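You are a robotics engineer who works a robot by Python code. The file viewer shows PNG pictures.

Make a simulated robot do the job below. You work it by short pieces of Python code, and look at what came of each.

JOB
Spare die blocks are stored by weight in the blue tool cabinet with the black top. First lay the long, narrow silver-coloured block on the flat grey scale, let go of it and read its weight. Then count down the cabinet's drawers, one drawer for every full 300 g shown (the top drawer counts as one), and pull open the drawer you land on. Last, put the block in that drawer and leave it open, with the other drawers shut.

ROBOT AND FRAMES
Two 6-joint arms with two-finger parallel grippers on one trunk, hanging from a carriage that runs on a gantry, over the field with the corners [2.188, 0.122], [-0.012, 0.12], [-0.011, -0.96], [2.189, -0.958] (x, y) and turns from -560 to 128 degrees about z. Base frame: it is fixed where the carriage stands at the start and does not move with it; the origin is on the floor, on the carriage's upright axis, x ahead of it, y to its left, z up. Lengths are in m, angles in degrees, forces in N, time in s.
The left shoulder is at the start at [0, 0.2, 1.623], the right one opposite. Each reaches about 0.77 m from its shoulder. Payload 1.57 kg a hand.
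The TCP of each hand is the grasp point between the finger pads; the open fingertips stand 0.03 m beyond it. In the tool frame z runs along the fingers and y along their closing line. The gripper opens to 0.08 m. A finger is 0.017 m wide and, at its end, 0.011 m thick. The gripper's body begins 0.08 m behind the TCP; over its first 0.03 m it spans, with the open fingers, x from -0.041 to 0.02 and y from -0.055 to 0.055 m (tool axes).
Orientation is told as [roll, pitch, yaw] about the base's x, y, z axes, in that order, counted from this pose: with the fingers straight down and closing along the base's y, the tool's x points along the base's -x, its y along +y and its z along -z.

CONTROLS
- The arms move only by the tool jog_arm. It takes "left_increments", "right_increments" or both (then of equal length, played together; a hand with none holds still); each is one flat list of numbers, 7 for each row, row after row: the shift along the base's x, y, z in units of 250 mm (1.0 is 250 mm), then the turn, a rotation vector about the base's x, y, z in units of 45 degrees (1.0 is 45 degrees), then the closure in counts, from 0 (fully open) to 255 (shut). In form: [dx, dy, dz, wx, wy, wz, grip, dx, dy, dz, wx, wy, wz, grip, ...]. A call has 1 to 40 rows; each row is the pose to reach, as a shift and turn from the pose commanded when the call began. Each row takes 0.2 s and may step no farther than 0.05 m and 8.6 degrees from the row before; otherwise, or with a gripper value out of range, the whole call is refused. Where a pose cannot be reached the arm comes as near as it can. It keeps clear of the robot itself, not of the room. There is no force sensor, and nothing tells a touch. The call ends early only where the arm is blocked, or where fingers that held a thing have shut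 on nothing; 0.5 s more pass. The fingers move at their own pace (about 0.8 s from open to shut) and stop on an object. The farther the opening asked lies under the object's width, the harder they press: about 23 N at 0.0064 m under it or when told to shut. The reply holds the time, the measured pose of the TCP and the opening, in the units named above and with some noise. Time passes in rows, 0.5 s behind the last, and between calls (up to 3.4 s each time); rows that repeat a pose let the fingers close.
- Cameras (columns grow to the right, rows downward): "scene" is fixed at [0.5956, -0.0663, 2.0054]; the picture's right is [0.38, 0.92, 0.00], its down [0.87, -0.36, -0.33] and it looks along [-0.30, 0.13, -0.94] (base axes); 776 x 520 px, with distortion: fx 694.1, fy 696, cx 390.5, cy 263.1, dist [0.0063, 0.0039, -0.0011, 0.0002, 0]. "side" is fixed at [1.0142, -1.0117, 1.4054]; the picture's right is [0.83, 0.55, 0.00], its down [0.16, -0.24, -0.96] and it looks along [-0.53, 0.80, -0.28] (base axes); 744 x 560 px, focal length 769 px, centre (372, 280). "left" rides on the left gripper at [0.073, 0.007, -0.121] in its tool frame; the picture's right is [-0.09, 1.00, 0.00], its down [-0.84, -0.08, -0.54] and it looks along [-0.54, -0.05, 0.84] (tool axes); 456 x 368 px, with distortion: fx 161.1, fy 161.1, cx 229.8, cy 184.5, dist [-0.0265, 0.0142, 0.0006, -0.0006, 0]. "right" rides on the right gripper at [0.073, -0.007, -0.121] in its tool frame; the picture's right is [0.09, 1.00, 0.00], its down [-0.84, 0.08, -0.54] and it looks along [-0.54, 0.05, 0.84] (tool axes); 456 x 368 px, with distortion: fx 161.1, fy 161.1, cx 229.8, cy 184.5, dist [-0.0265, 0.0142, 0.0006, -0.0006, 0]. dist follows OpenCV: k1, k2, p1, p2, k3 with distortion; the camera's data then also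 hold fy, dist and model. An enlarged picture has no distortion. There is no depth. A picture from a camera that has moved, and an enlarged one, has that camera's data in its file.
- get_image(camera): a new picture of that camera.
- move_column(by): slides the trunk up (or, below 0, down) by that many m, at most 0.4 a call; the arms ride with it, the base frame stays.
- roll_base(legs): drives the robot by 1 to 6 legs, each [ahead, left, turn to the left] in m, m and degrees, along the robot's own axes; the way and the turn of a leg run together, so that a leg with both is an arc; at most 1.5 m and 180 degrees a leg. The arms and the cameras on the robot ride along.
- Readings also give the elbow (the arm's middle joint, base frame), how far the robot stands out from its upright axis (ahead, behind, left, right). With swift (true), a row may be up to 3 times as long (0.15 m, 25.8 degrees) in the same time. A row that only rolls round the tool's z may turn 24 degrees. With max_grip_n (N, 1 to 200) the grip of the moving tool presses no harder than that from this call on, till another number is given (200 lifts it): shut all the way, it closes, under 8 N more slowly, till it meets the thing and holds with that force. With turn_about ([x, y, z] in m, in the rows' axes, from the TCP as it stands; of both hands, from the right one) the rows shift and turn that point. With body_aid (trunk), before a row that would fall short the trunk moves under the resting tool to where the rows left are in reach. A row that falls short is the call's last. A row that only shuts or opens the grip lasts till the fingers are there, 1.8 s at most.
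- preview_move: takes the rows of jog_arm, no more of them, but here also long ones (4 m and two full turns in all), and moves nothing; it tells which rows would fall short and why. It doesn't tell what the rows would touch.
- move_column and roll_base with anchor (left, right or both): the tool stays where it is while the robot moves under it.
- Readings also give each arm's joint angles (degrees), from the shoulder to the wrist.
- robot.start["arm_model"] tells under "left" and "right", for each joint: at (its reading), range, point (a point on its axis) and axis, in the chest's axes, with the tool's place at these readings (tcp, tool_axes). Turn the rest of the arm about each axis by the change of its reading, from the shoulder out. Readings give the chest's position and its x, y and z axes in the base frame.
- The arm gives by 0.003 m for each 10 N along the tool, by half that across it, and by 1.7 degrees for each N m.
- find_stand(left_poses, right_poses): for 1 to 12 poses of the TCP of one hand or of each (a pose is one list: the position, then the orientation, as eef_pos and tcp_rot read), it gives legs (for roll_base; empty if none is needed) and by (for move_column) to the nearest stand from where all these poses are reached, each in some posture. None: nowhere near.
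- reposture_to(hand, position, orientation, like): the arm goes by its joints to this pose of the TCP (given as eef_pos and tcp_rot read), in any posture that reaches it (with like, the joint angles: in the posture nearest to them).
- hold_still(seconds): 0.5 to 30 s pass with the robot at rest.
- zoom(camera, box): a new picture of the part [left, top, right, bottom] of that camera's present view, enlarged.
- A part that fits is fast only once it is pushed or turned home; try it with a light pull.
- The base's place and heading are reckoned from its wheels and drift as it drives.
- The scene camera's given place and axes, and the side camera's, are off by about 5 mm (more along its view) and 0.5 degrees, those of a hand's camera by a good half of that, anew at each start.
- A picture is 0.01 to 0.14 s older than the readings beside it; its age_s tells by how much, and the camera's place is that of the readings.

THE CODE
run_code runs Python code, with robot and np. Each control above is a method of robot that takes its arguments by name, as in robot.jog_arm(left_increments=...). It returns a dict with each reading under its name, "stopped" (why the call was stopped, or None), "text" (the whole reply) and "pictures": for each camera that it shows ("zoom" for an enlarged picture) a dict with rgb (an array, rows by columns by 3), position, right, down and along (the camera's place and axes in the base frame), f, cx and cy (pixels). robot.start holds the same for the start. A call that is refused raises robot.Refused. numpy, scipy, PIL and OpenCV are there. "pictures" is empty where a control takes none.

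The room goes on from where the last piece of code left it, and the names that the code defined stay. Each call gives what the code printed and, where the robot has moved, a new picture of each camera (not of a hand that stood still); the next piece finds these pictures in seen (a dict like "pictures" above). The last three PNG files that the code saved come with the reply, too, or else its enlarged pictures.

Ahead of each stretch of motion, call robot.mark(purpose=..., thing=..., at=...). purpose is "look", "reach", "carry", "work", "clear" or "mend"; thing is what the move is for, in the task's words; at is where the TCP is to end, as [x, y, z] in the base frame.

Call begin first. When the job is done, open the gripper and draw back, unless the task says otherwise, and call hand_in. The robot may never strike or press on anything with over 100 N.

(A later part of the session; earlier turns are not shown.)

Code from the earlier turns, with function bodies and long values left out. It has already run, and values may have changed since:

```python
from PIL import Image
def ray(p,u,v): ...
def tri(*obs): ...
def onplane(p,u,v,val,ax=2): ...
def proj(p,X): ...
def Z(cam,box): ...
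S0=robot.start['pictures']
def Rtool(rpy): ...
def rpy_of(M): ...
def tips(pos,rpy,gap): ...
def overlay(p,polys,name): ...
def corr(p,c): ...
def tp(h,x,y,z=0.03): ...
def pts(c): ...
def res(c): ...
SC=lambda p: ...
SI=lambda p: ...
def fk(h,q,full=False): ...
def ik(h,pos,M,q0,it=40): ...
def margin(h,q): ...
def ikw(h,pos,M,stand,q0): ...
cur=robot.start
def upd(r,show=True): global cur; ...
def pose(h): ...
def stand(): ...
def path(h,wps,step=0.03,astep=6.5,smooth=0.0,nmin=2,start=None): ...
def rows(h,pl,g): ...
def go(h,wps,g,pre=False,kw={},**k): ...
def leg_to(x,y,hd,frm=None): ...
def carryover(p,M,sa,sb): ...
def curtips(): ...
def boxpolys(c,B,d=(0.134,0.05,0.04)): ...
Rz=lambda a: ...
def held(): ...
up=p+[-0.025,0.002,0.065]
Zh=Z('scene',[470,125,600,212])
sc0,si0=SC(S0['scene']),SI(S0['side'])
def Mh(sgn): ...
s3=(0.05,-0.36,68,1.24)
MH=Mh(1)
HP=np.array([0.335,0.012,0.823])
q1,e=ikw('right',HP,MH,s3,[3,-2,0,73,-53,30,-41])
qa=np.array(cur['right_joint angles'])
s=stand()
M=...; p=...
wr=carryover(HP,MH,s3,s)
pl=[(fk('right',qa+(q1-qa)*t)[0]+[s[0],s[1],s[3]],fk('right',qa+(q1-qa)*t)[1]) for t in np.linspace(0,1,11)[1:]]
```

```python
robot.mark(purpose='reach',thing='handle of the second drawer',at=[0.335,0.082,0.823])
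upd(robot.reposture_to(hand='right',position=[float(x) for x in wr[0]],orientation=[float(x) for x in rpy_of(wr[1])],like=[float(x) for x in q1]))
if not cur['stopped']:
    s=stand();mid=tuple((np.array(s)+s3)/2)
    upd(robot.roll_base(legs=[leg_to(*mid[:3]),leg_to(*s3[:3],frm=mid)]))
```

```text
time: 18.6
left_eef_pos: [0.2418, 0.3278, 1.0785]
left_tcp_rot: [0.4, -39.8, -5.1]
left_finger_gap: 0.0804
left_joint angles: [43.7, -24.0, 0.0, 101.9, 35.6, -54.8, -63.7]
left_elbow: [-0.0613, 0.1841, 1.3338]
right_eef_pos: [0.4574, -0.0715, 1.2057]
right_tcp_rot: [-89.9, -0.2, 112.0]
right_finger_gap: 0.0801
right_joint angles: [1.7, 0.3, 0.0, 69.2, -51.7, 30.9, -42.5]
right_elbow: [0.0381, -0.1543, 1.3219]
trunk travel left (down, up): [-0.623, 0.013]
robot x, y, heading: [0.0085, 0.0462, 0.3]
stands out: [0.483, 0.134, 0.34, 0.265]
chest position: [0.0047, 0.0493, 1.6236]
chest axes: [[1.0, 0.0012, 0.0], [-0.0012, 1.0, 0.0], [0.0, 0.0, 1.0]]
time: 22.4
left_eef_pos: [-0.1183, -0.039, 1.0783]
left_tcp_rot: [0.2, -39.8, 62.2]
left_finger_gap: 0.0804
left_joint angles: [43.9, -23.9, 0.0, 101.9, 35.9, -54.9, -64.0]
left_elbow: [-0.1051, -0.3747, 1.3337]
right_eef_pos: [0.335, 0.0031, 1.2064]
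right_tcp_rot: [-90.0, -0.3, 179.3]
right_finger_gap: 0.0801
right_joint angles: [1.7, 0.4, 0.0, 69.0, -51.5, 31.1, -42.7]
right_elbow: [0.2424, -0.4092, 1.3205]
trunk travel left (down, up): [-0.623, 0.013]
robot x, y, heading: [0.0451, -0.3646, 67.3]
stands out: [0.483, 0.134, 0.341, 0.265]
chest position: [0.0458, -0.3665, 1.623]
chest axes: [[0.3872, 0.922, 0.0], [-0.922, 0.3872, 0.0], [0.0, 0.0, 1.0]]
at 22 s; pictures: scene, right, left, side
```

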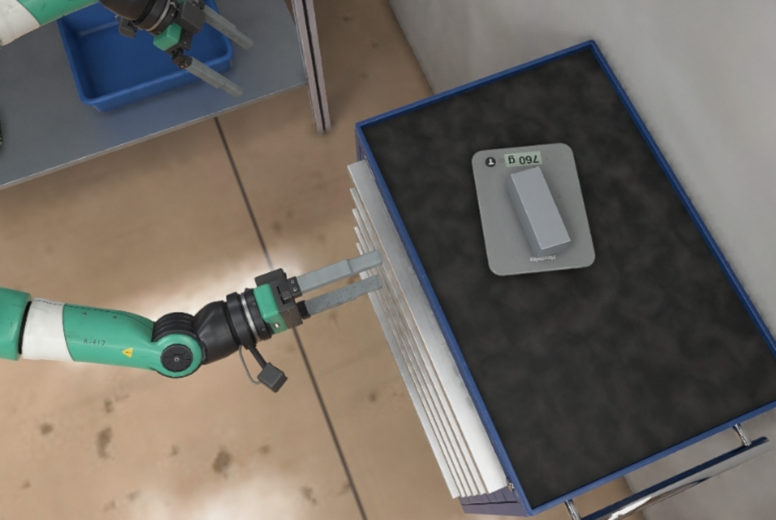

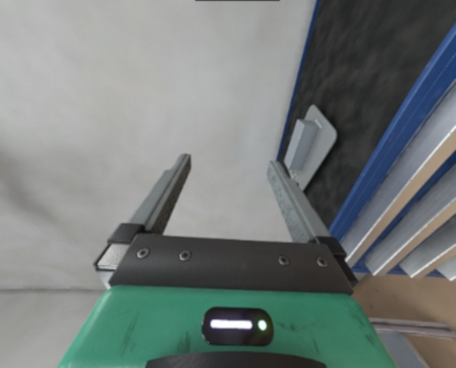

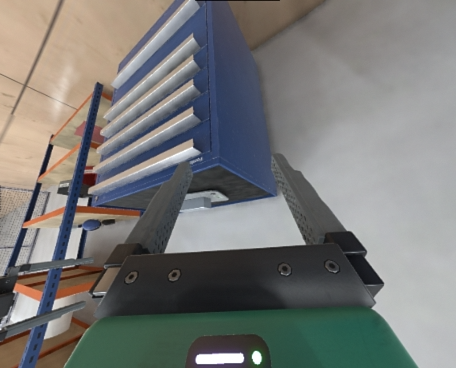

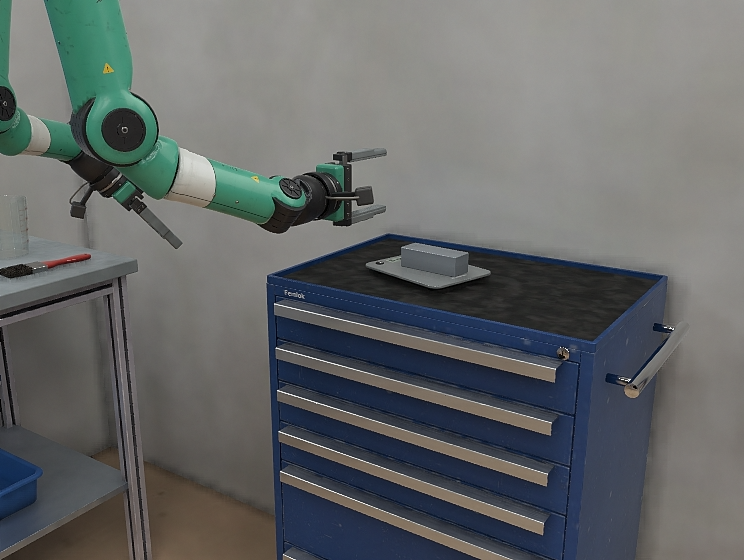

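```python
Bs=Z('scene',[465,150,615,265]);Bi=Z('side',[370,215,494,308])
upd(robot.move_column(by=float(0.823-cur['right_eef_pos'][2])))
rail=[[[0.048,0.086,0.834],[0.628,0.084,0.834],[0.628,0.084,0.8115],[0.048,0.086,0.8115]]]
Zf=Z('side',[330,335,454,428]);overlay(SI(Zf),curtips()+rail,'b.png')
Ze=Z('scene',[310,240,470,347]);overlay(SC(Ze),curtips()+rail,'a.png')
Zg=Z('right',[130,60,330,222]);overlay(Zg,curtips()+rail,'c.png')
```

```text
time: 27.7
left_eef_pos: [-0.1186, -0.0402, 0.6956]
left_tcp_rot: [0.2, -39.8, 62.2]
left_finger_gap: 0.0804
left_joint angles: [43.9, -24.0, 0.0, 102.0, 35.8, -55.1, -63.9]
left_elbow: [-0.1056, -0.3761, 0.9507]
right_eef_pos: [0.3344, 0.0035, 0.8232]
right_tcp_rot: [-90.0, -0.3, 179.3]
right_finger_gap: 0.0801
right_joint angles: [1.7, 0.3, 0.0, 69.1, -51.5, 31.0, -42.6]
right_elbow: [0.2423, -0.4102, 0.9373]
trunk travel left (down, up): [-0.239, 0.397]
robot x, y, heading: [0.0452, -0.3649, 67.3]
stands out: [0.483, 0.134, 0.341, 0.265]
chest position: [0.046, -0.3657, 1.2397]
chest axes: [[0.3868, 0.9221, 0.0], [-0.9221, 0.3868, 0.0], [0.0, 0.0, 1.0]]
at 28 s; pictures: scene, right, left, side, b.png, a.png, c.png
```

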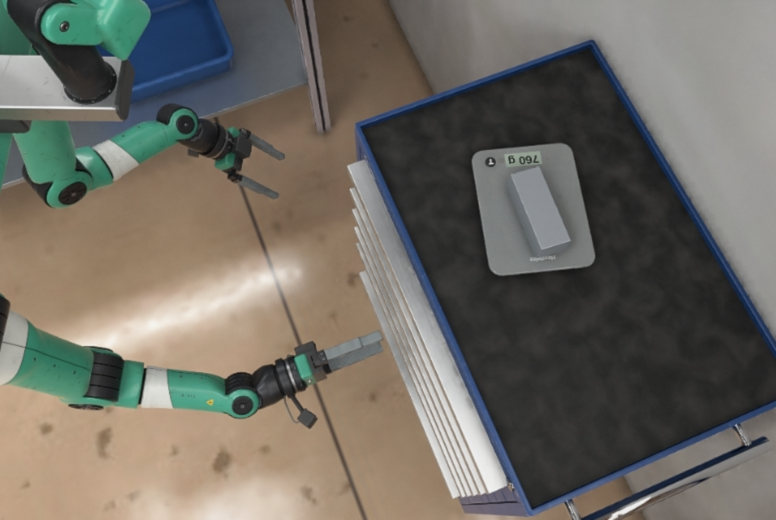

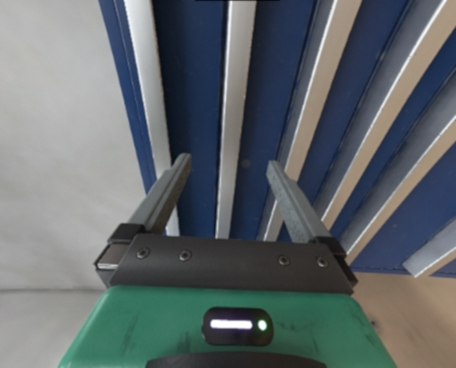

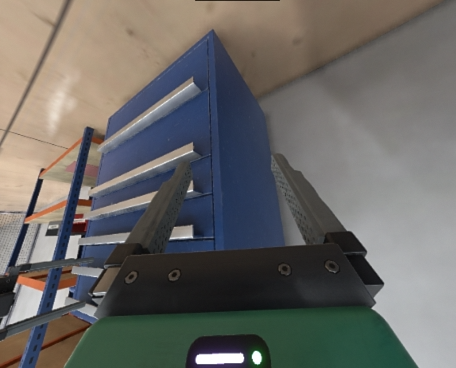

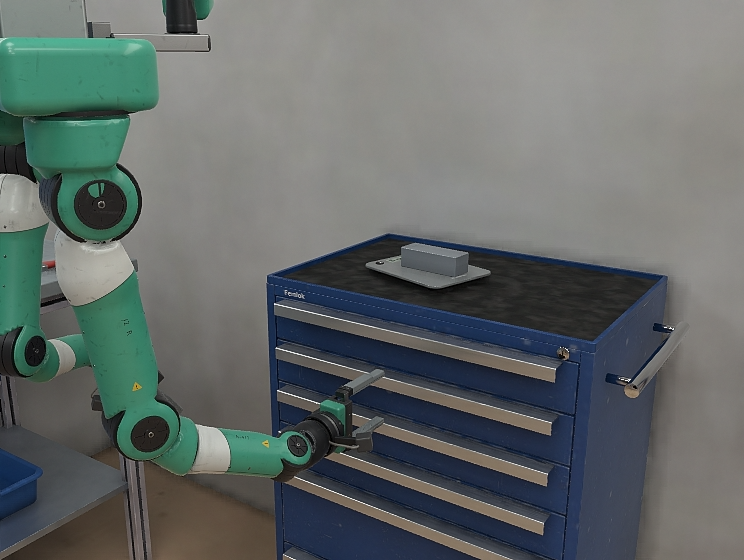

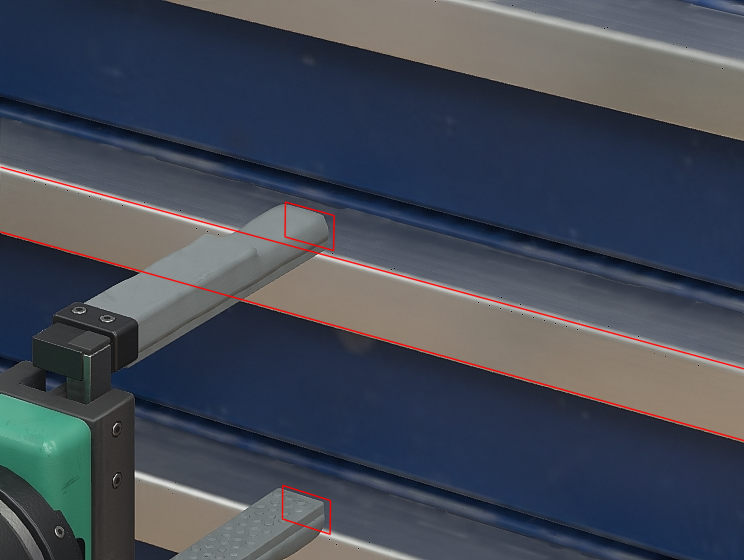

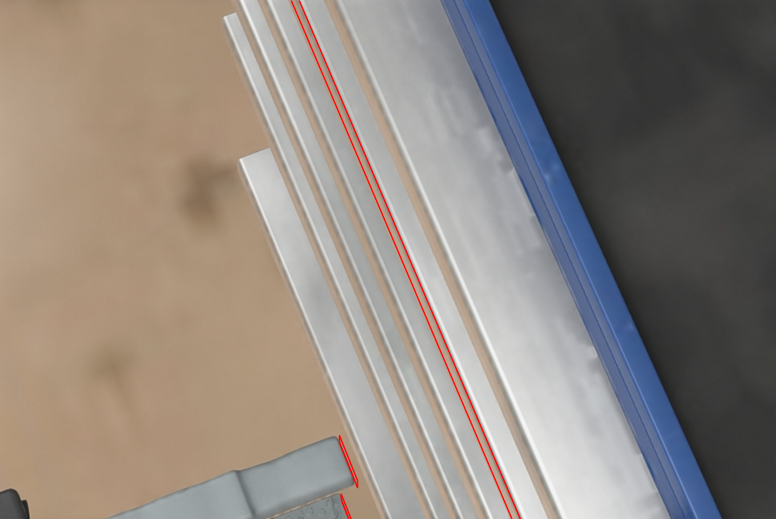

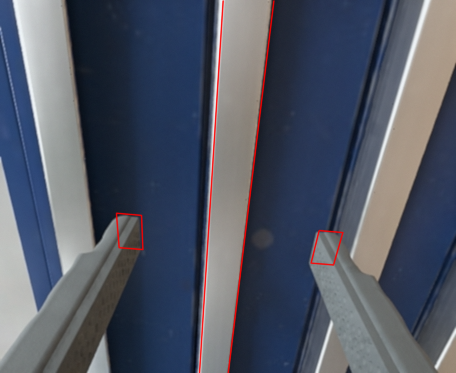

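```python
HG=np.array([0.335,0.081,0.8233])
go('right',[(HG,MH)],[20,60,90],step=0.025)
if not cur['stopped']:
    upd(robot.jog_arm(right_increments=[0,0,0,0,0,0,255]))
p,M=pose('right')
go('right',[(p+[0,-0.25,0],M),(p+[0,-0.30,0],M)],255,pre=True,step=0.015)
Zf=Z('side',[330,335,454,428]);overlay(SI(Zf),curtips()+rail,'b.png')
```

```text
time: 29.3
left_eef_pos: [-0.1186, -0.0401, 0.6953]
left_tcp_rot: [0.2, -39.8, 62.2]
left_finger_gap: 0.0804
left_joint angles: [43.9, -23.9, 0.0, 101.9, 35.9, -55.0, -63.9]
left_elbow: [-0.1042, -0.3753, 0.9497]
right_eef_pos: [0.334, 0.0797, 0.8238]
right_tcp_rot: [-90.2, -0.2, 180.0]
right_finger_gap: 0.0515
right_joint angles: [-3.5, 17.3, 0.0, 45.7, -37.3, 32.9, -57.2]
right_elbow: [0.2713, -0.3296, 0.9601]
right joints allow a turn about the tool's z of: [230.0, -110.0]
trunk travel left (down, up): [-0.239, 0.397]
robot x, y, heading: [0.0452, -0.3649, 67.3]
stands out: [0.554, 0.134, 0.341, 0.266]
chest position: [0.046, -0.3657, 1.2397]
chest axes: [[0.3868, 0.9221, 0.0], [-0.9221, 0.3868, 0.0], [0.0, 0.0, 1.0]]
time: 30.3
left_eef_pos: [-0.1188, -0.0397, 0.6955]
left_tcp_rot: [0.3, -39.8, 62.2]
left_finger_gap: 0.0804
left_joint angles: [43.9, -23.9, 0.0, 102.0, 35.9, -55.1, -63.9]
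left_elbow: [-0.1042, -0.3753, 0.9497]
right_eef_pos: [0.3348, 0.0799, 0.8232]
right_tcp_rot: [-90.0, 0.0, 180.0]
right_finger_gap: 0.0238
right_joint angles: [-3.5, 17.3, 0.0, 45.3, -37.2, 32.9, -57.5]
right_elbow: [0.267, -0.3299, 0.9604]
right joints allow a turn about the tool's z of: [230.0, -110.0]
trunk travel left (down, up): [-0.239, 0.397]
robot x, y, heading: [0.0452, -0.3649, 67.3]
stands out: [0.554, 0.133, 0.341, 0.266]
chest position: [0.0458, -0.3655, 1.2396]
chest axes: [[0.3868, 0.9222, 0.0001], [-0.9222, 0.3868, 0.0002], [0.0002, -0.0002, 1.0]]
22 every row is in reach
at 30 s; pictures: scene, right, side, b.png
```

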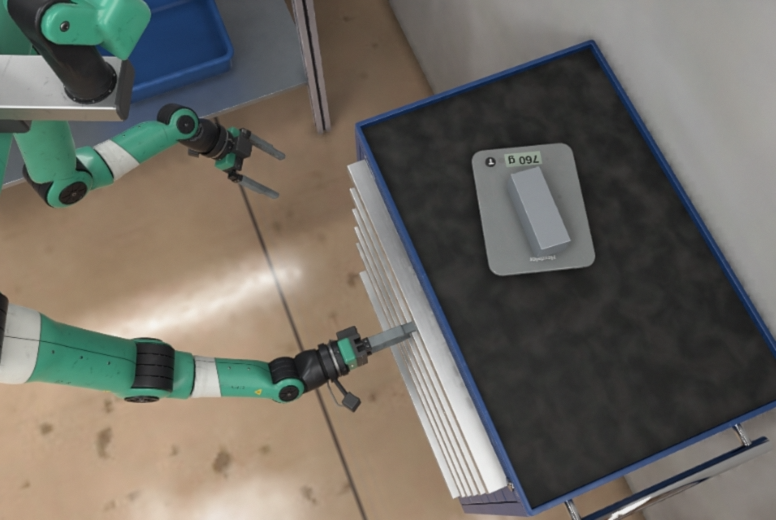

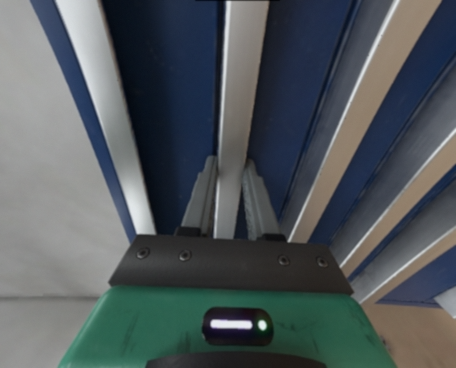

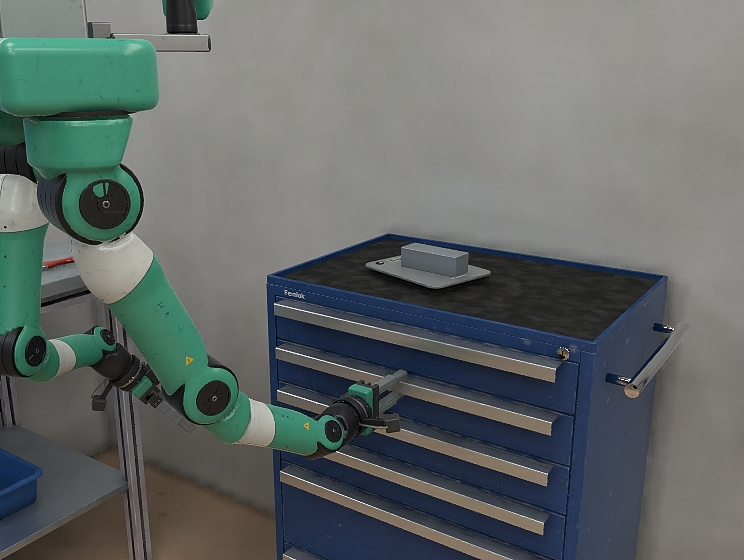

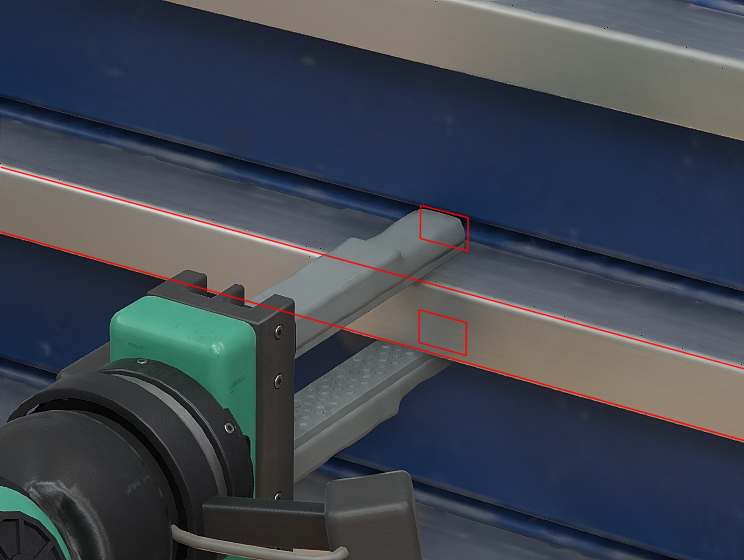

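```python
hp0,hM=pose('right');dirp=np.array([-0.002,-1,0])
robot.mark(purpose='work',thing='pull the second drawer open',at=[float(x) for x in hp0+0.24*dirp])
go('right',[(hp0+0.018*dirp,hM)],255,step=0.008)
Zf=Z('side',[330,335,454,428]);overlay(SI(Zf),curtips()+[np.array(rail[0])+0.018*dirp],'b.png')
```

```text
time: 31.5
left_eef_pos: [-0.1186, -0.0388, 0.6949]
left_tcp_rot: [0.3, -39.8, 62.1]
left_finger_gap: 0.0804
left_joint angles: [43.9, -23.9, 0.0, 101.9, 35.9, -55.0, -63.9]
left_elbow: [-0.1042, -0.3753, 0.9497]
right_eef_pos: [0.3337, 0.0642, 0.8228]
right_tcp_rot: [-90.0, 0.0, 180.0]
right_finger_gap: 0.0238
right_joint angles: [-2.5, 13.3, 0.0, 51.5, -41.0, 31.8, -53.6]
right_elbow: [0.2673, -0.3497, 0.9547]
right joints allow a turn about the tool's z of: [220.0, -120.0]
trunk travel left (down, up): [-0.239, 0.397]
robot x, y, heading: [0.0452, -0.365, 67.3]
stands out: [0.54, 0.133, 0.341, 0.265]
chest position: [0.0461, -0.3656, 1.2398]
chest axes: [[0.3869, 0.9221, 0.0006], [-0.9221, 0.3869, 0.0004], [0.0002, -0.0007, 1.0]]
at 32 s; pictures: scene, right, side, b.png
```

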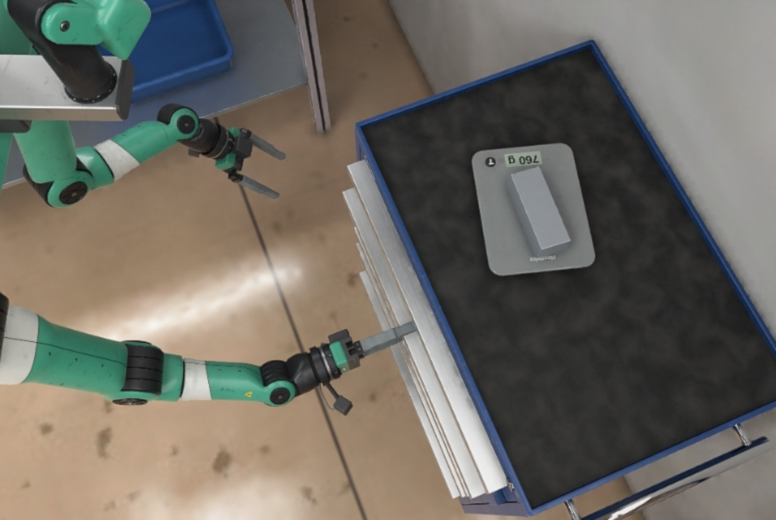

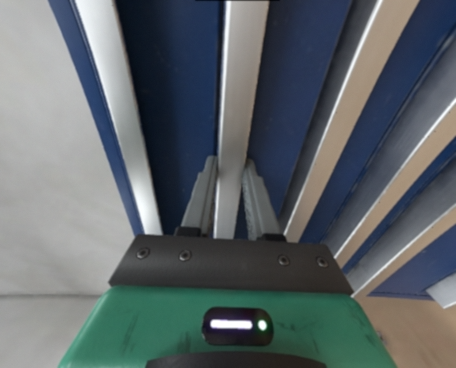

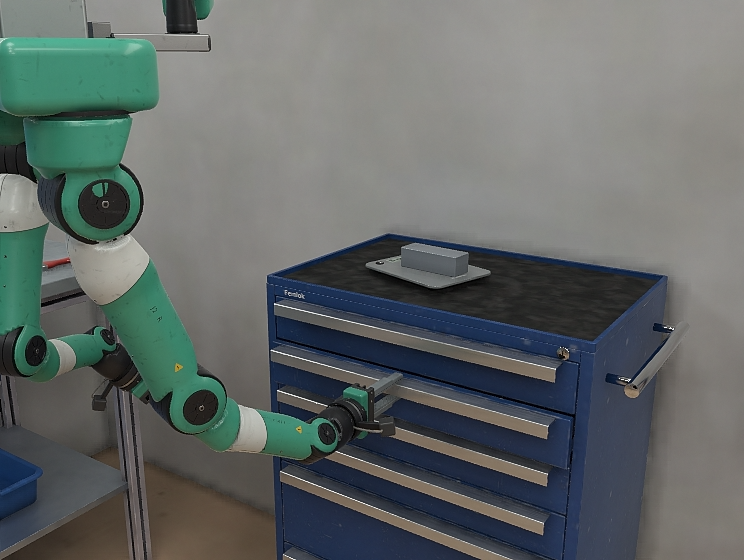

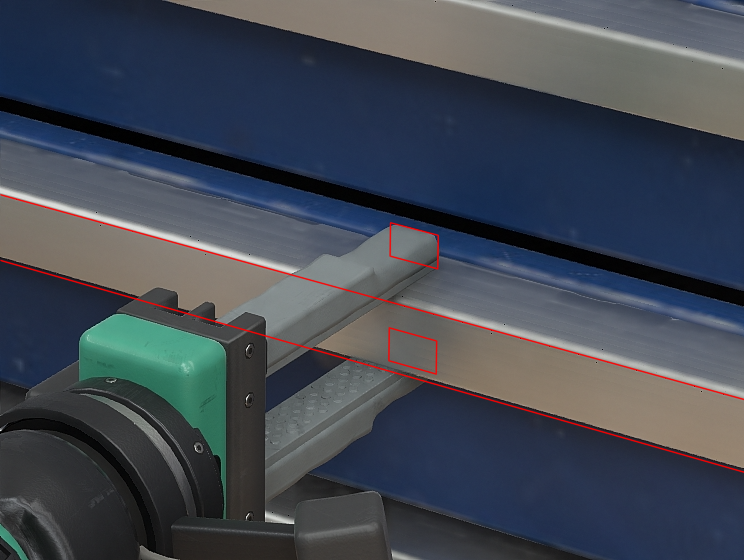

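```python
p,M=pose('right')
go('right',[(p+0.222*dirp,M)],255,step=0.014)
Ze=Z('scene',[170,170,560,520])
Zf=Z('side',[150,300,600,560])
```

```text
time: 35.5
left_eef_pos: [-0.1172, -0.0384, 0.6945]
left_tcp_rot: [0.2, -39.9, 62.2]
left_finger_gap: 0.0804
left_joint angles: [43.9, -23.9, 0.0, 101.9, 35.9, -55.0, -63.9]
left_elbow: [-0.1042, -0.3753, 0.9497]
right_eef_pos: [0.3343, -0.1567, 0.8224]
right_tcp_rot: [-90.2, 0.0, -179.9]
right_finger_gap: 0.0238
right_joint angles: [37.0, -21.9, 0.0, 88.5, -77.0, 62.6, -26.5]
right_elbow: [0.1608, -0.4866, 0.9457]
right joints allow a turn about the tool's z of: [190.0, -140.0]
trunk travel left (down, up): [-0.239, 0.397]
robot x, y, heading: [0.0452, -0.3649, 67.3]
stands out: [0.336, 0.136, 0.341, 0.328]
chest position: [0.0455, -0.3664, 1.2388]
chest axes: [[0.3868, 0.9221, 0.0007], [-0.9221, 0.3868, -0.0001], [-0.0004, -0.0006, 1.0]]
at 35 s; pictures: scene, right, side, 066_zoom.png, 067_zoom.png
```

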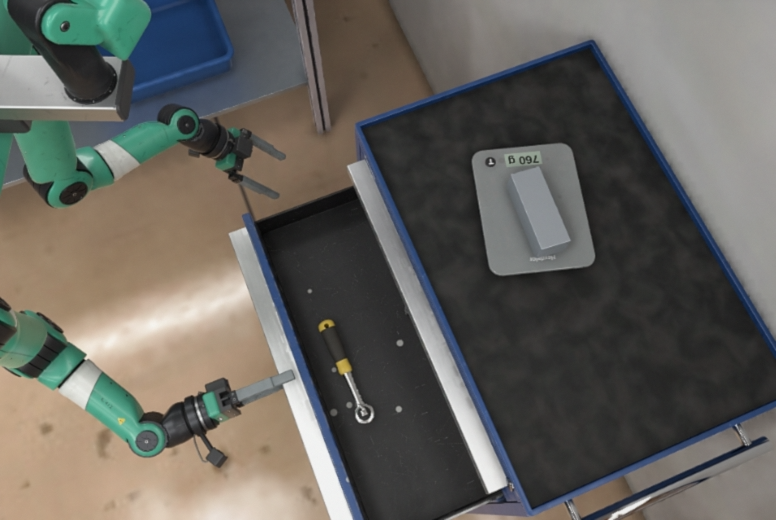

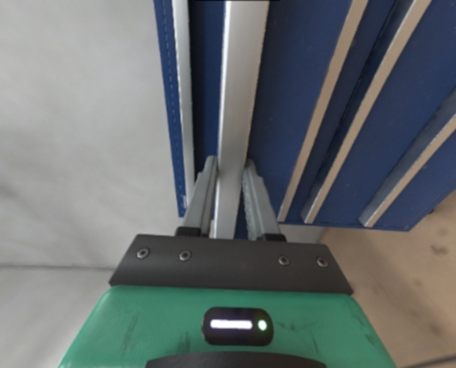

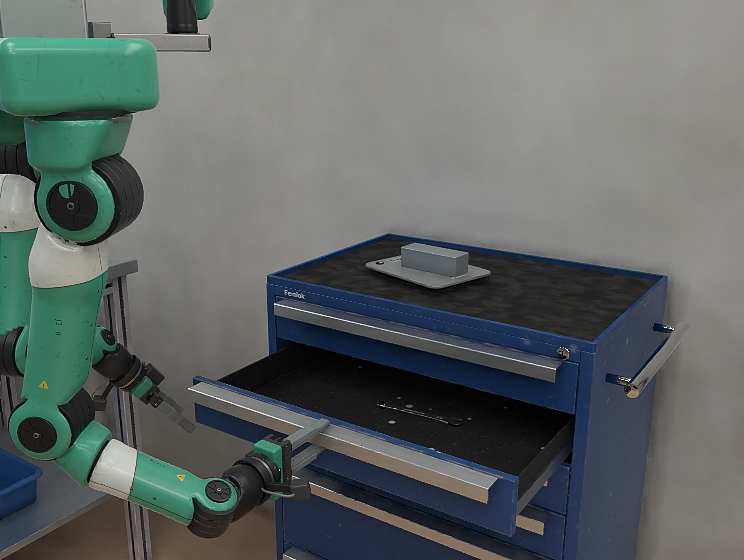

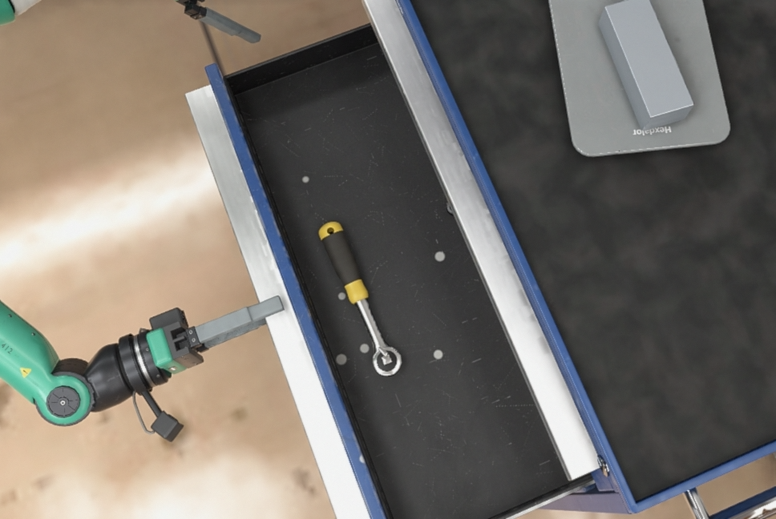

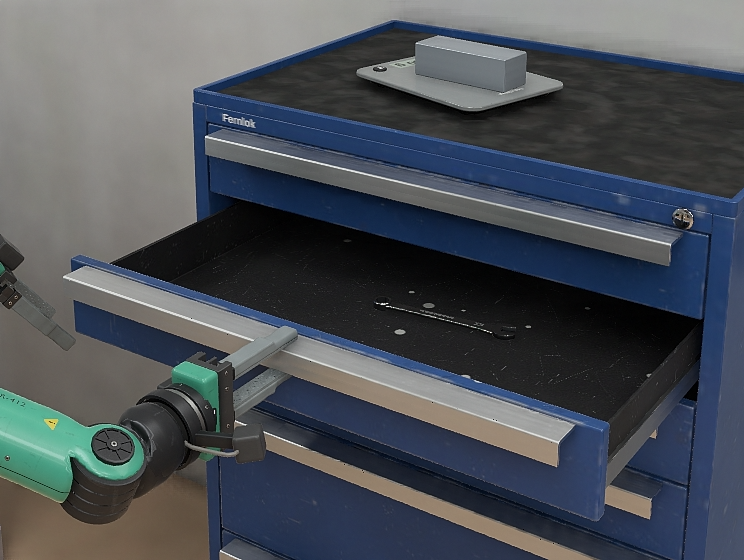

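```python
a,b=SC(Ze),SI(Zf)
print('dot1',tri((a,440,256),(b,400,332)),'dot2',tri((a,438,354),(b,465,377)))
zf=tri((a,440,256),(b,400,332))[0][2]
for n,uv,z in [('rat handle end',(329,222),zf+.012),('handle r',(343,228),zf+.012),('handle l',(319,236),zf+.012),('neck r',(368,296),zf+.012),('head',(387,361),zf+.012),('head r',(402,357),zf+.012),('head end',(391,376),zf+.012),('floor LF',(236,96),zf),('floor LB',(379,43),zf),('front in L',(217,64),0.841),('front out L',(206,68),0.841),('front in R',(384,518),0.841),('wall top L',(225,77),0.83),('wall top R',(590,480),0.83)]:
    print(n,onplane(a,*uv,z))
for uv in [(375,303),(515,333)]:print('spanner',onplane(b,*uv,zf+.003))
print('front top corner',tri((a,206,68),(b,71,258)),'wall top',tri((a,225,77),(b,112,263)))
Zg=Z('scene',[250,185,500,520]);Image.fromarray((255*(Zg['rgb']/255.)**0.55).astype(np.uint8)).save('a.png')
Zh=Z('side',[200,320,590,540]);Image.fromarray((255*(Zh['rgb']/255.)**0.55).astype(np.uint8)).save('b.png')
Image.fromarray(np.vstack([Bs['rgb'][:,:744],Bi['rgb']])).save('c.png');print(Bs['rgb'].shape)
```

```text
dot1 (array([0.3359, 0.0685, 0.7586]), [0.0001, 0.0001]) dot2 (array([0.4448, 0.0205, 0.7589]), [0.0, 0.0])
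rat handle end [ 0.2471 -0.0429  0.7706]
handle r [ 0.2607 -0.0296  0.7706]
handle l [ 0.259  -0.0604  0.7706]
neck r [ 0.3507 -0.0317  0.7706]
head [ 0.4309 -0.039   0.7706]
head r [ 0.4333 -0.0209  0.7706]
head end [ 0.4488 -0.041   0.7706]
floor LF [ 0.0404 -0.0951  0.7586]
floor LB [0.0403 0.1041 0.7586]
front in L [ 0.028  -0.1008  0.841 ]
front out L [ 0.028 -0.115  0.841]
front in R [ 0.5909 -0.1035  0.841 ]
wall top L [ 0.043  -0.0976  0.83  ]
wall top R [0.6396 0.1162 0.83  ]
spanner [0.2767 0.1086 0.7616]
spanner [0.4449 0.1317 0.7616]
front top corner (array([ 0.0255, -0.1157,  0.8378]), [0.001, 0.001]) wall top (array([ 0.0523, -0.0929,  0.8333]), [0.0084, 0.0084])
(519, 776, 3)
at 35 s; pictures: a.png, b.png, c.png
```

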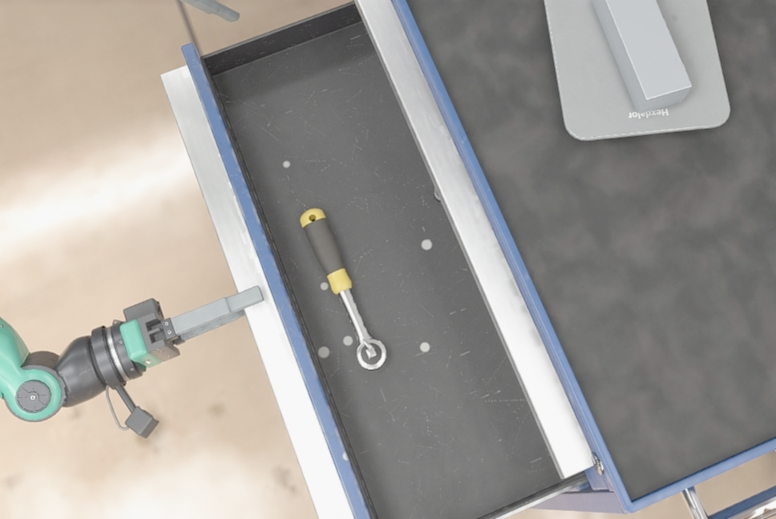

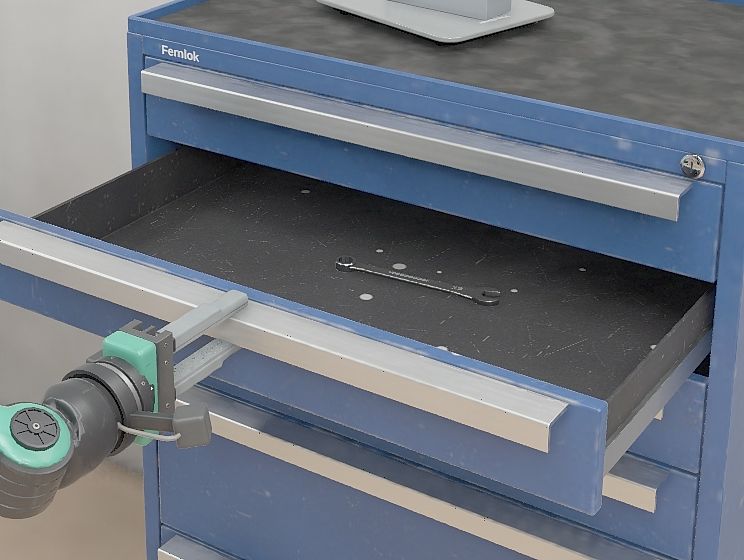

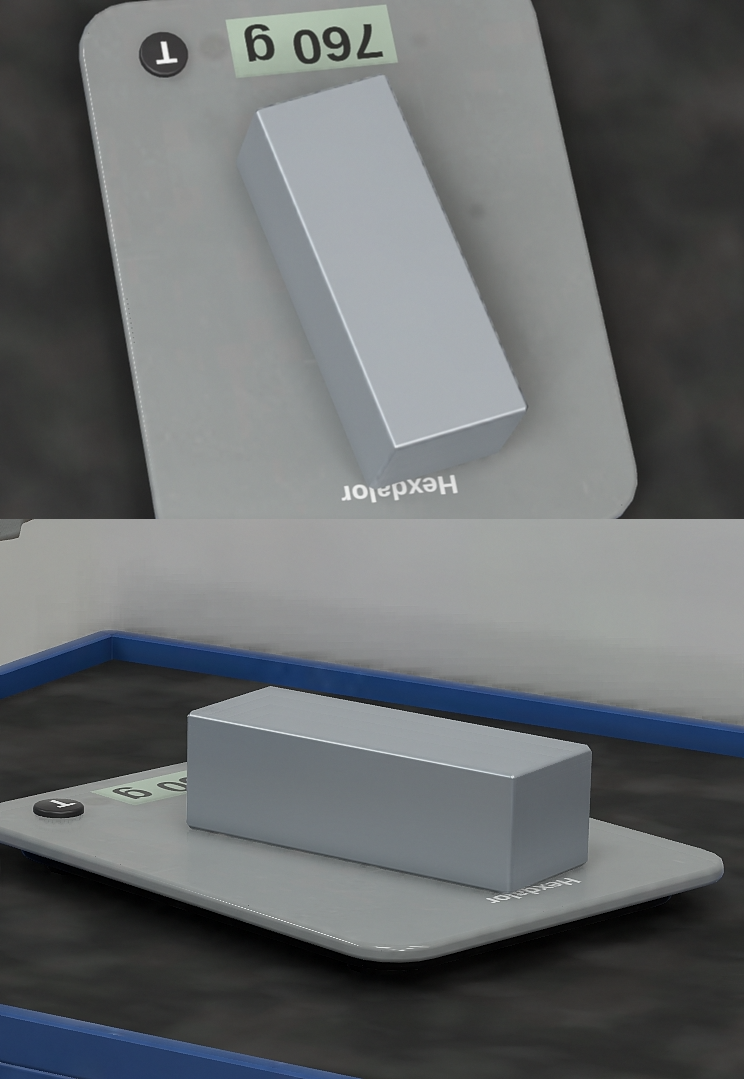

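```python
p,M=pose('right');back=p+[0,-0.052,0.001]
robot.mark(purpose='clear',thing='handle of the second drawer',at=[float(x) for x in back])
upd(robot.jog_arm(right_increments=[0,0,0,0,0,0,100]),False);print(cur['right_finger_gap'],cur['right_eef_pos'])
go('right',[(back,M)],[70,0],step=0.025)
Q={k:tri((SC(Bs),*u),(SI(Bi),v[0],v[1]-519)) for k,u,v in [('A',(257,111),(188,715)),('B',(386,74),(269,686)),('C',(527,408),(591,746)),('D',(394,448),(514,777))]}
print(Q);BC2=np.mean([v[0] for v in Q.values()],0);d=Q['D'][0]+Q['C'][0]-Q['A'][0]-Q['B'][0];yaw2=np.degrees(np.arctan2(d[1],d[0]));print(BC2,yaw2)
G2=BC2-0.007*Rz(yaw2)[:,0];G2[2]=1.0115
if cur['right_eef_pos'][1]<-0.2 and not cur['stopped']:
    robot.mark(purpose='reach',thing='silver block on the scale',at=[float(x) for x in G2])
    upd(robot.move_column(by=float(1.6235-cur['chest position'][2])))
```

```text
0.0491 [0.3325, -0.159, 0.822]
time: 37.5
left_eef_pos: [-0.1187, -0.0397, 0.6944]
left_tcp_rot: [0.2, -39.9, 62.2]
left_finger_gap: 0.0804
left_joint angles: [43.9, -23.9, 0.0, 101.9, 35.9, -55.0, -63.9]
left_elbow: [-0.1042, -0.3753, 0.9497]
right_eef_pos: [0.3348, -0.2093, 0.8235]
right_tcp_rot: [-90.1, 0.1, -180.0]
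right_finger_gap: 0.0797
right_joint angles: [62.2, -24.6, 0.0, 90.6, -88.0, 85.4, -24.1]
right_elbow: [0.1357, -0.4521, 0.9497]
right joints allow a turn about the tool's z of: [190.0, -140.0]
trunk travel left (down, up): [-0.239, 0.397]
robot x, y, heading: [0.0452, -0.3649, 67.3]
stands out: [0.288, 0.134, 0.341, 0.348]
chest position: [0.0461, -0.3668, 1.2407]
chest axes: [[0.3868, 0.9221, 0.0], [-0.9221, 0.3868, 0.0], [0.0, 0.0, 1.0]]
{'A': (array([0.206 , 0.3071, 1.0181]), [0.0002, 0.0002]), 'B': (array([0.2104, 0.3547, 1.0192]), [0.0004, 0.0004]), 'C': (array([0.3415, 0.343 , 1.0191]), [0.0002, 0.0002]), 'D': (array([0.3373, 0.2954, 1.0183]), [0.0003, 0.0003])}
[0.2738 0.325  1.0187] -5.08014743184364
time: 42.5
left_eef_pos: [-0.1196, -0.04, 1.0763]
left_tcp_rot: [0.2, -39.9, 62.2]
left_finger_gap: 0.0804
left_joint angles: [43.9, -23.9, 0.0, 101.6, 36.0, -54.8, -64.1]
left_elbow: [-0.1053, -0.3757, 1.3298]
right_eef_pos: [0.3347, -0.21, 1.2057]
right_tcp_rot: [-90.1, 0.0, -179.9]
right_finger_gap: 0.0797
right_joint angles: [62.2, -24.5, 0.0, 90.3, -87.9, 85.4, -24.3]
right_elbow: [0.1369, -0.4511, 1.3314]
trunk travel left (down, up): [-0.622, 0.014]
robot x, y, heading: [0.0452, -0.3649, 67.3]
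stands out: [0.288, 0.134, 0.341, 0.348]
chest position: [0.0457, -0.366, 1.6218]
chest axes: [[0.3868, 0.9221, 0.0], [-0.9221, 0.3868, 0.0], [0.0, 0.0, 1.0]]
at 42 s; pictures: scene, right, left, side
```

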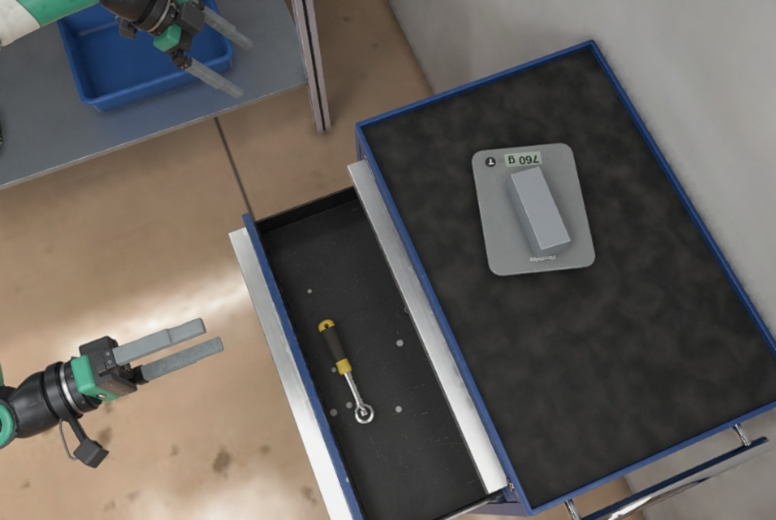

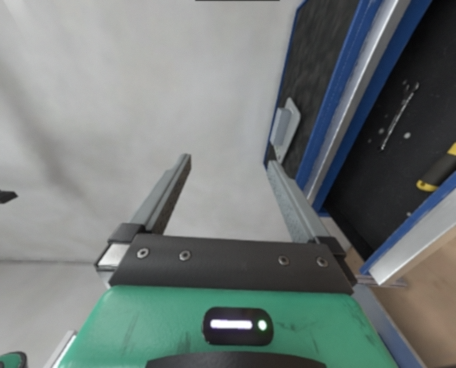

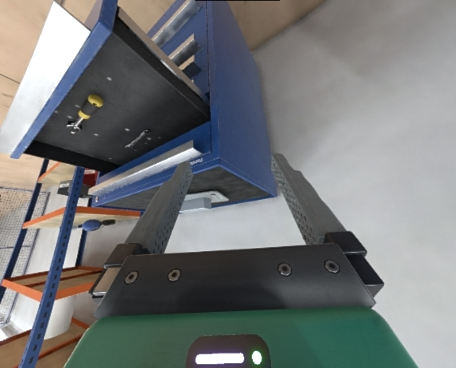

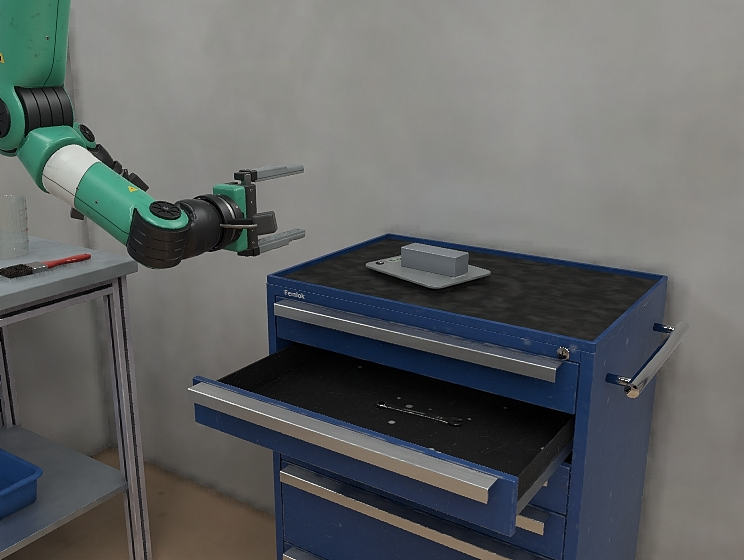

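```python
s=stand();s4=(0.010,0.048,0.3,s[3]);mid=tuple((np.array(s)+s4)/2)
upd(robot.roll_base(legs=[leg_to(*mid[:3]),leg_to(*s4[:3],frm=mid)]))
blk=[[Q[k][0] for k in 'ABCD']]
Zf=Z('side',[360,190,500,295]);overlay(SI(Zf),curtips()+blk,'b.png')
Ze=Z('scene',[450,130,660,280]);overlay(SC(Ze),curtips()+blk,'a.png')
Zg=Z('left',[140,40,320,186]);overlay(Zg,curtips()+blk,'c.png')
```

```text
time: 46.2
left_eef_pos: [0.2389, 0.3293, 1.076]
left_tcp_rot: [0.2, -39.8, -4.1]
left_finger_gap: 0.0804
left_joint angles: [43.9, -24.0, 0.0, 102.0, 35.9, -55.0, -63.9]
left_elbow: [-0.0616, 0.1818, 1.3318]
right_eef_pos: [0.2676, -0.154, 1.2065]
right_tcp_rot: [-90.0, 0.1, 113.8]
right_finger_gap: 0.0797
right_joint angles: [62.2, -24.6, 0.0, 90.6, -87.9, 85.4, -24.1]
right_elbow: [-0.0394, -0.0701, 1.3325]
trunk travel left (down, up): [-0.622, 0.014]
robot x, y, heading: [0.0073, 0.0482, 0.8]
stands out: [0.288, 0.134, 0.341, 0.348]
chest position: [0.008, 0.0468, 1.6223]
chest axes: [[0.9999, 0.0173, 0.0], [-0.0173, 0.9999, -0.0001], [0.0, 0.0001, 1.0]]
at 46 s; pictures: scene, right, left, side, b.png, a.png, c.png
```

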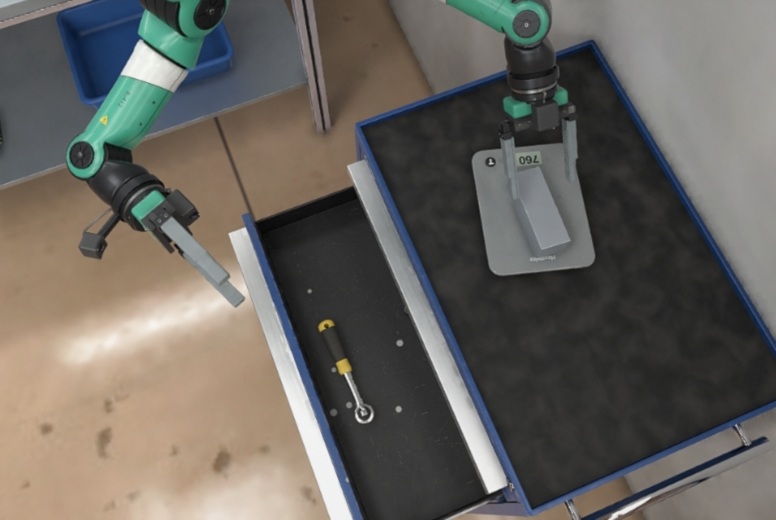

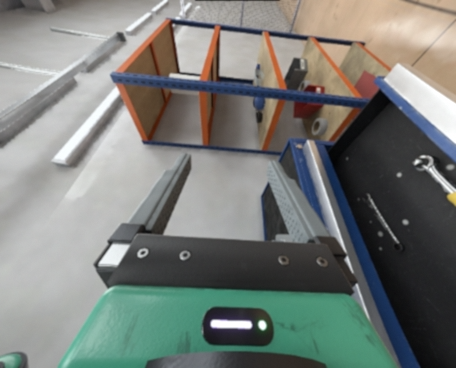

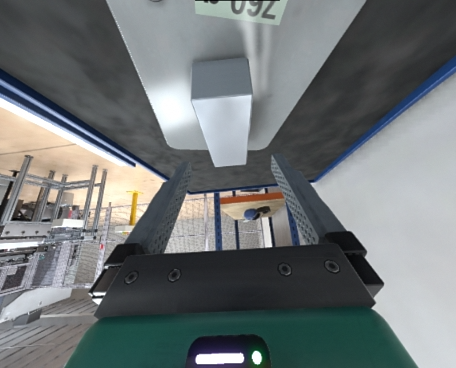

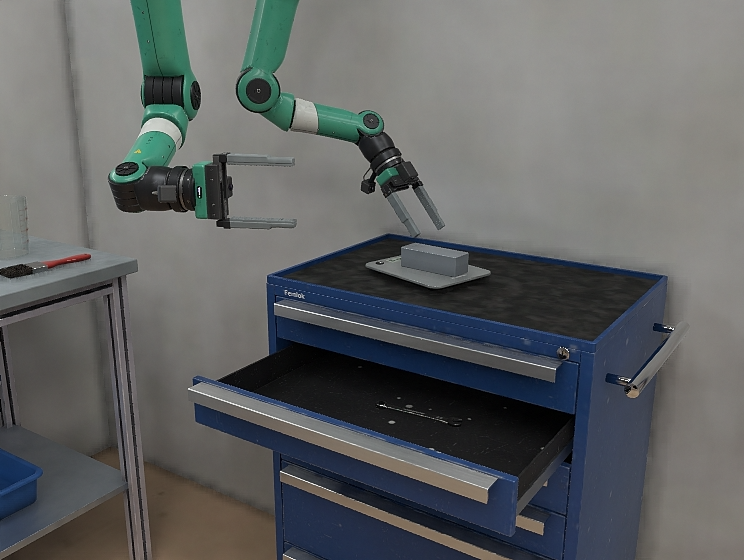

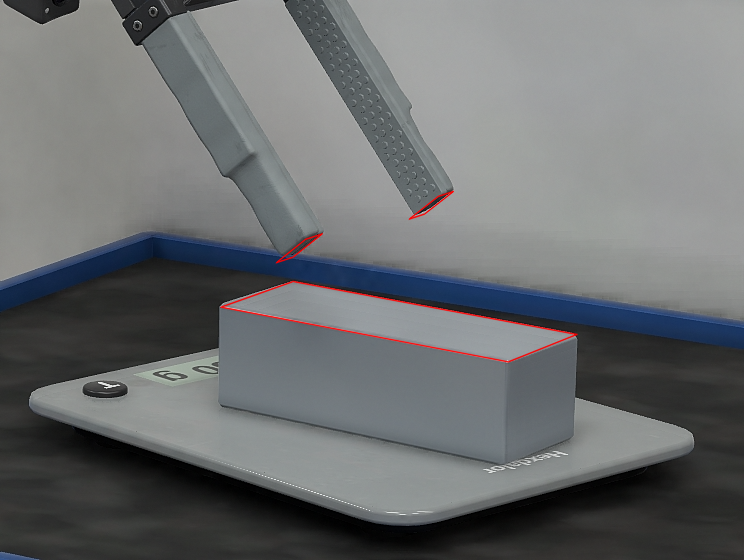

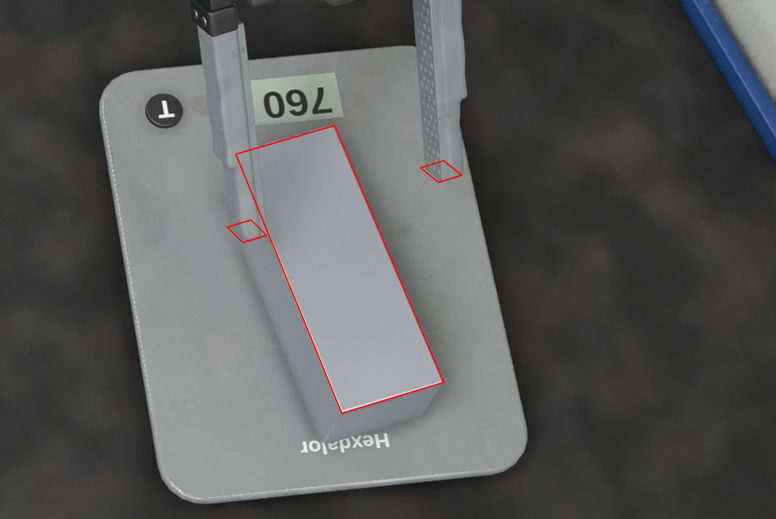

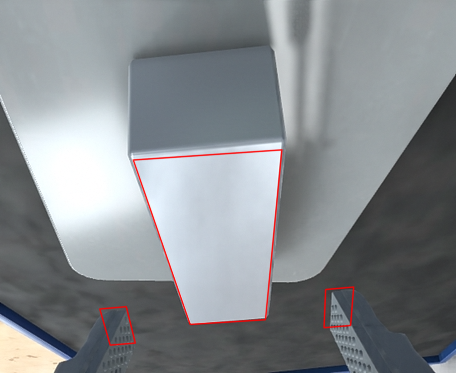

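```python
MG2=Rtool([0,-40,yaw2])
go('left',[(G2+[-0.0015,0,0],MG2)],[0,20],step=0.025)
upd(robot.jog_arm(left_increments=[0,0,0,0,0,0,255]),False);print(cur['left_finger_gap'],cur['left_eef_pos'],cur['left_tcp_rot'])
gp,gM=pose('left');rel=(gM.T@(np.r_[BC2[:2],0.9985]-gp),gM.T@Rz(yaw2))
PD=np.array([0.534,-0.004,gp[2]-0.978+0.7587])
if 0.04<cur['left_finger_gap']<0.056:
    robot.mark(purpose='carry',thing='silver block into the second drawer',at=[float(x) for x in PD])
    Mc=Rz(1-yaw2)@gM
    go('left',[(gp+[0.004,0,0.032],gM),([0.40,0.275,1.052],Mc)],255,step=0.024,smooth=0.8)
    if not cur['stopped']:
        s=stand();p,M=pose('left');d=PD-p
        upd(robot.roll_base(legs=[leg_to(s[0]+d[0],s[1]+d[1],s[2])]))
```

```text
time: 48.3
left_eef_pos: [0.2656, 0.3251, 1.0114]
left_tcp_rot: [0.2, -39.9, -5.0]
left_finger_gap: 0.0741
left_joint angles: [36.4, -15.0, 0.0, 78.0, 42.6, -39.5, -70.4]
left_elbow: [-0.0319, 0.2201, 1.3173]
right_eef_pos: [0.2674, -0.1538, 1.2065]
right_tcp_rot: [-90.0, 0.1, 113.8]
right_finger_gap: 0.0797
right_joint angles: [62.2, -24.6, 0.0, 90.6, -87.9, 85.4, -24.1]
right_elbow: [-0.0354, -0.0685, 1.3351]
left joints allow a turn about the tool's z of: [100.0, -240.0]
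trunk travel left (down, up): [-0.622, 0.014]
robot x, y, heading: [0.0073, 0.0485, 0.8]
stands out: [0.293, 0.11, 0.339, 0.348]
chest position: [0.008, 0.0472, 1.6223]
chest axes: [[0.9999, 0.0169, 0.0], [-0.0169, 0.9999, 0.0], [0.0, 0.0, 1.0]]
0.0499 [0.2656, 0.3251, 1.0115] [0.2, -39.9, -5.1]
time: 51.7
left_eef_pos: [0.3995, 0.275, 1.0538]
left_tcp_rot: [0.0, -39.8, 0.8]
left_finger_gap: 0.0499
left_joint angles: [4.9, 0.2, 0.0, 75.0, 5.4, -35.8, -8.3]
left_elbow: [0.0376, 0.252, 1.3197]
right_eef_pos: [0.2671, -0.1538, 1.2064]
right_tcp_rot: [-90.0, 0.0, 113.8]
right_finger_gap: 0.0797
right_joint angles: [62.2, -24.6, 0.0, 90.6, -87.9, 85.4, -24.1]
right_elbow: [-0.0354, -0.0685, 1.3351]
left joints allow a turn about the tool's z of: [160.0, -180.0]
trunk travel left (down, up): [-0.622, 0.014]
robot x, y, heading: [0.0073, 0.0485, 0.8]
stands out: [0.421, 0.109, 0.268, 0.348]
chest position: [0.0078, 0.0471, 1.6223]
chest axes: [[0.9999, 0.0169, -0.0003], [-0.0169, 0.9999, -0.0002], [0.0003, 0.0002, 1.0]]
time: 54.0
left_eef_pos: [0.5333, -0.0031, 1.054]
left_tcp_rot: [-0.2, -40.0, 0.9]
left_finger_gap: 0.0499
left_joint angles: [5.1, 0.1, 0.0, 75.0, 5.9, -35.4, -8.8]
left_elbow: [0.1727, -0.0239, 1.3184]
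right_eef_pos: [0.4003, -0.4318, 1.2063]
right_tcp_rot: [-90.0, 0.1, 113.7]
right_finger_gap: 0.0797
right_joint angles: [62.2, -24.6, 0.0, 90.6, -88.0, 85.4, -24.1]
right_elbow: [0.0983, -0.3472, 1.3342]
trunk travel left (down, up): [-0.622, 0.014]
robot x, y, heading: [0.14, -0.2316, 0.9]
stands out: [0.421, 0.109, 0.268, 0.348]
chest position: [0.1404, -0.2297, 1.6221]
chest axes: [[0.9999, 0.0149, -0.0003], [-0.0149, 0.9999, -0.0002], [0.0003, 0.0002, 1.0]]
at 54 s; pictures: scene, right, left, side
```

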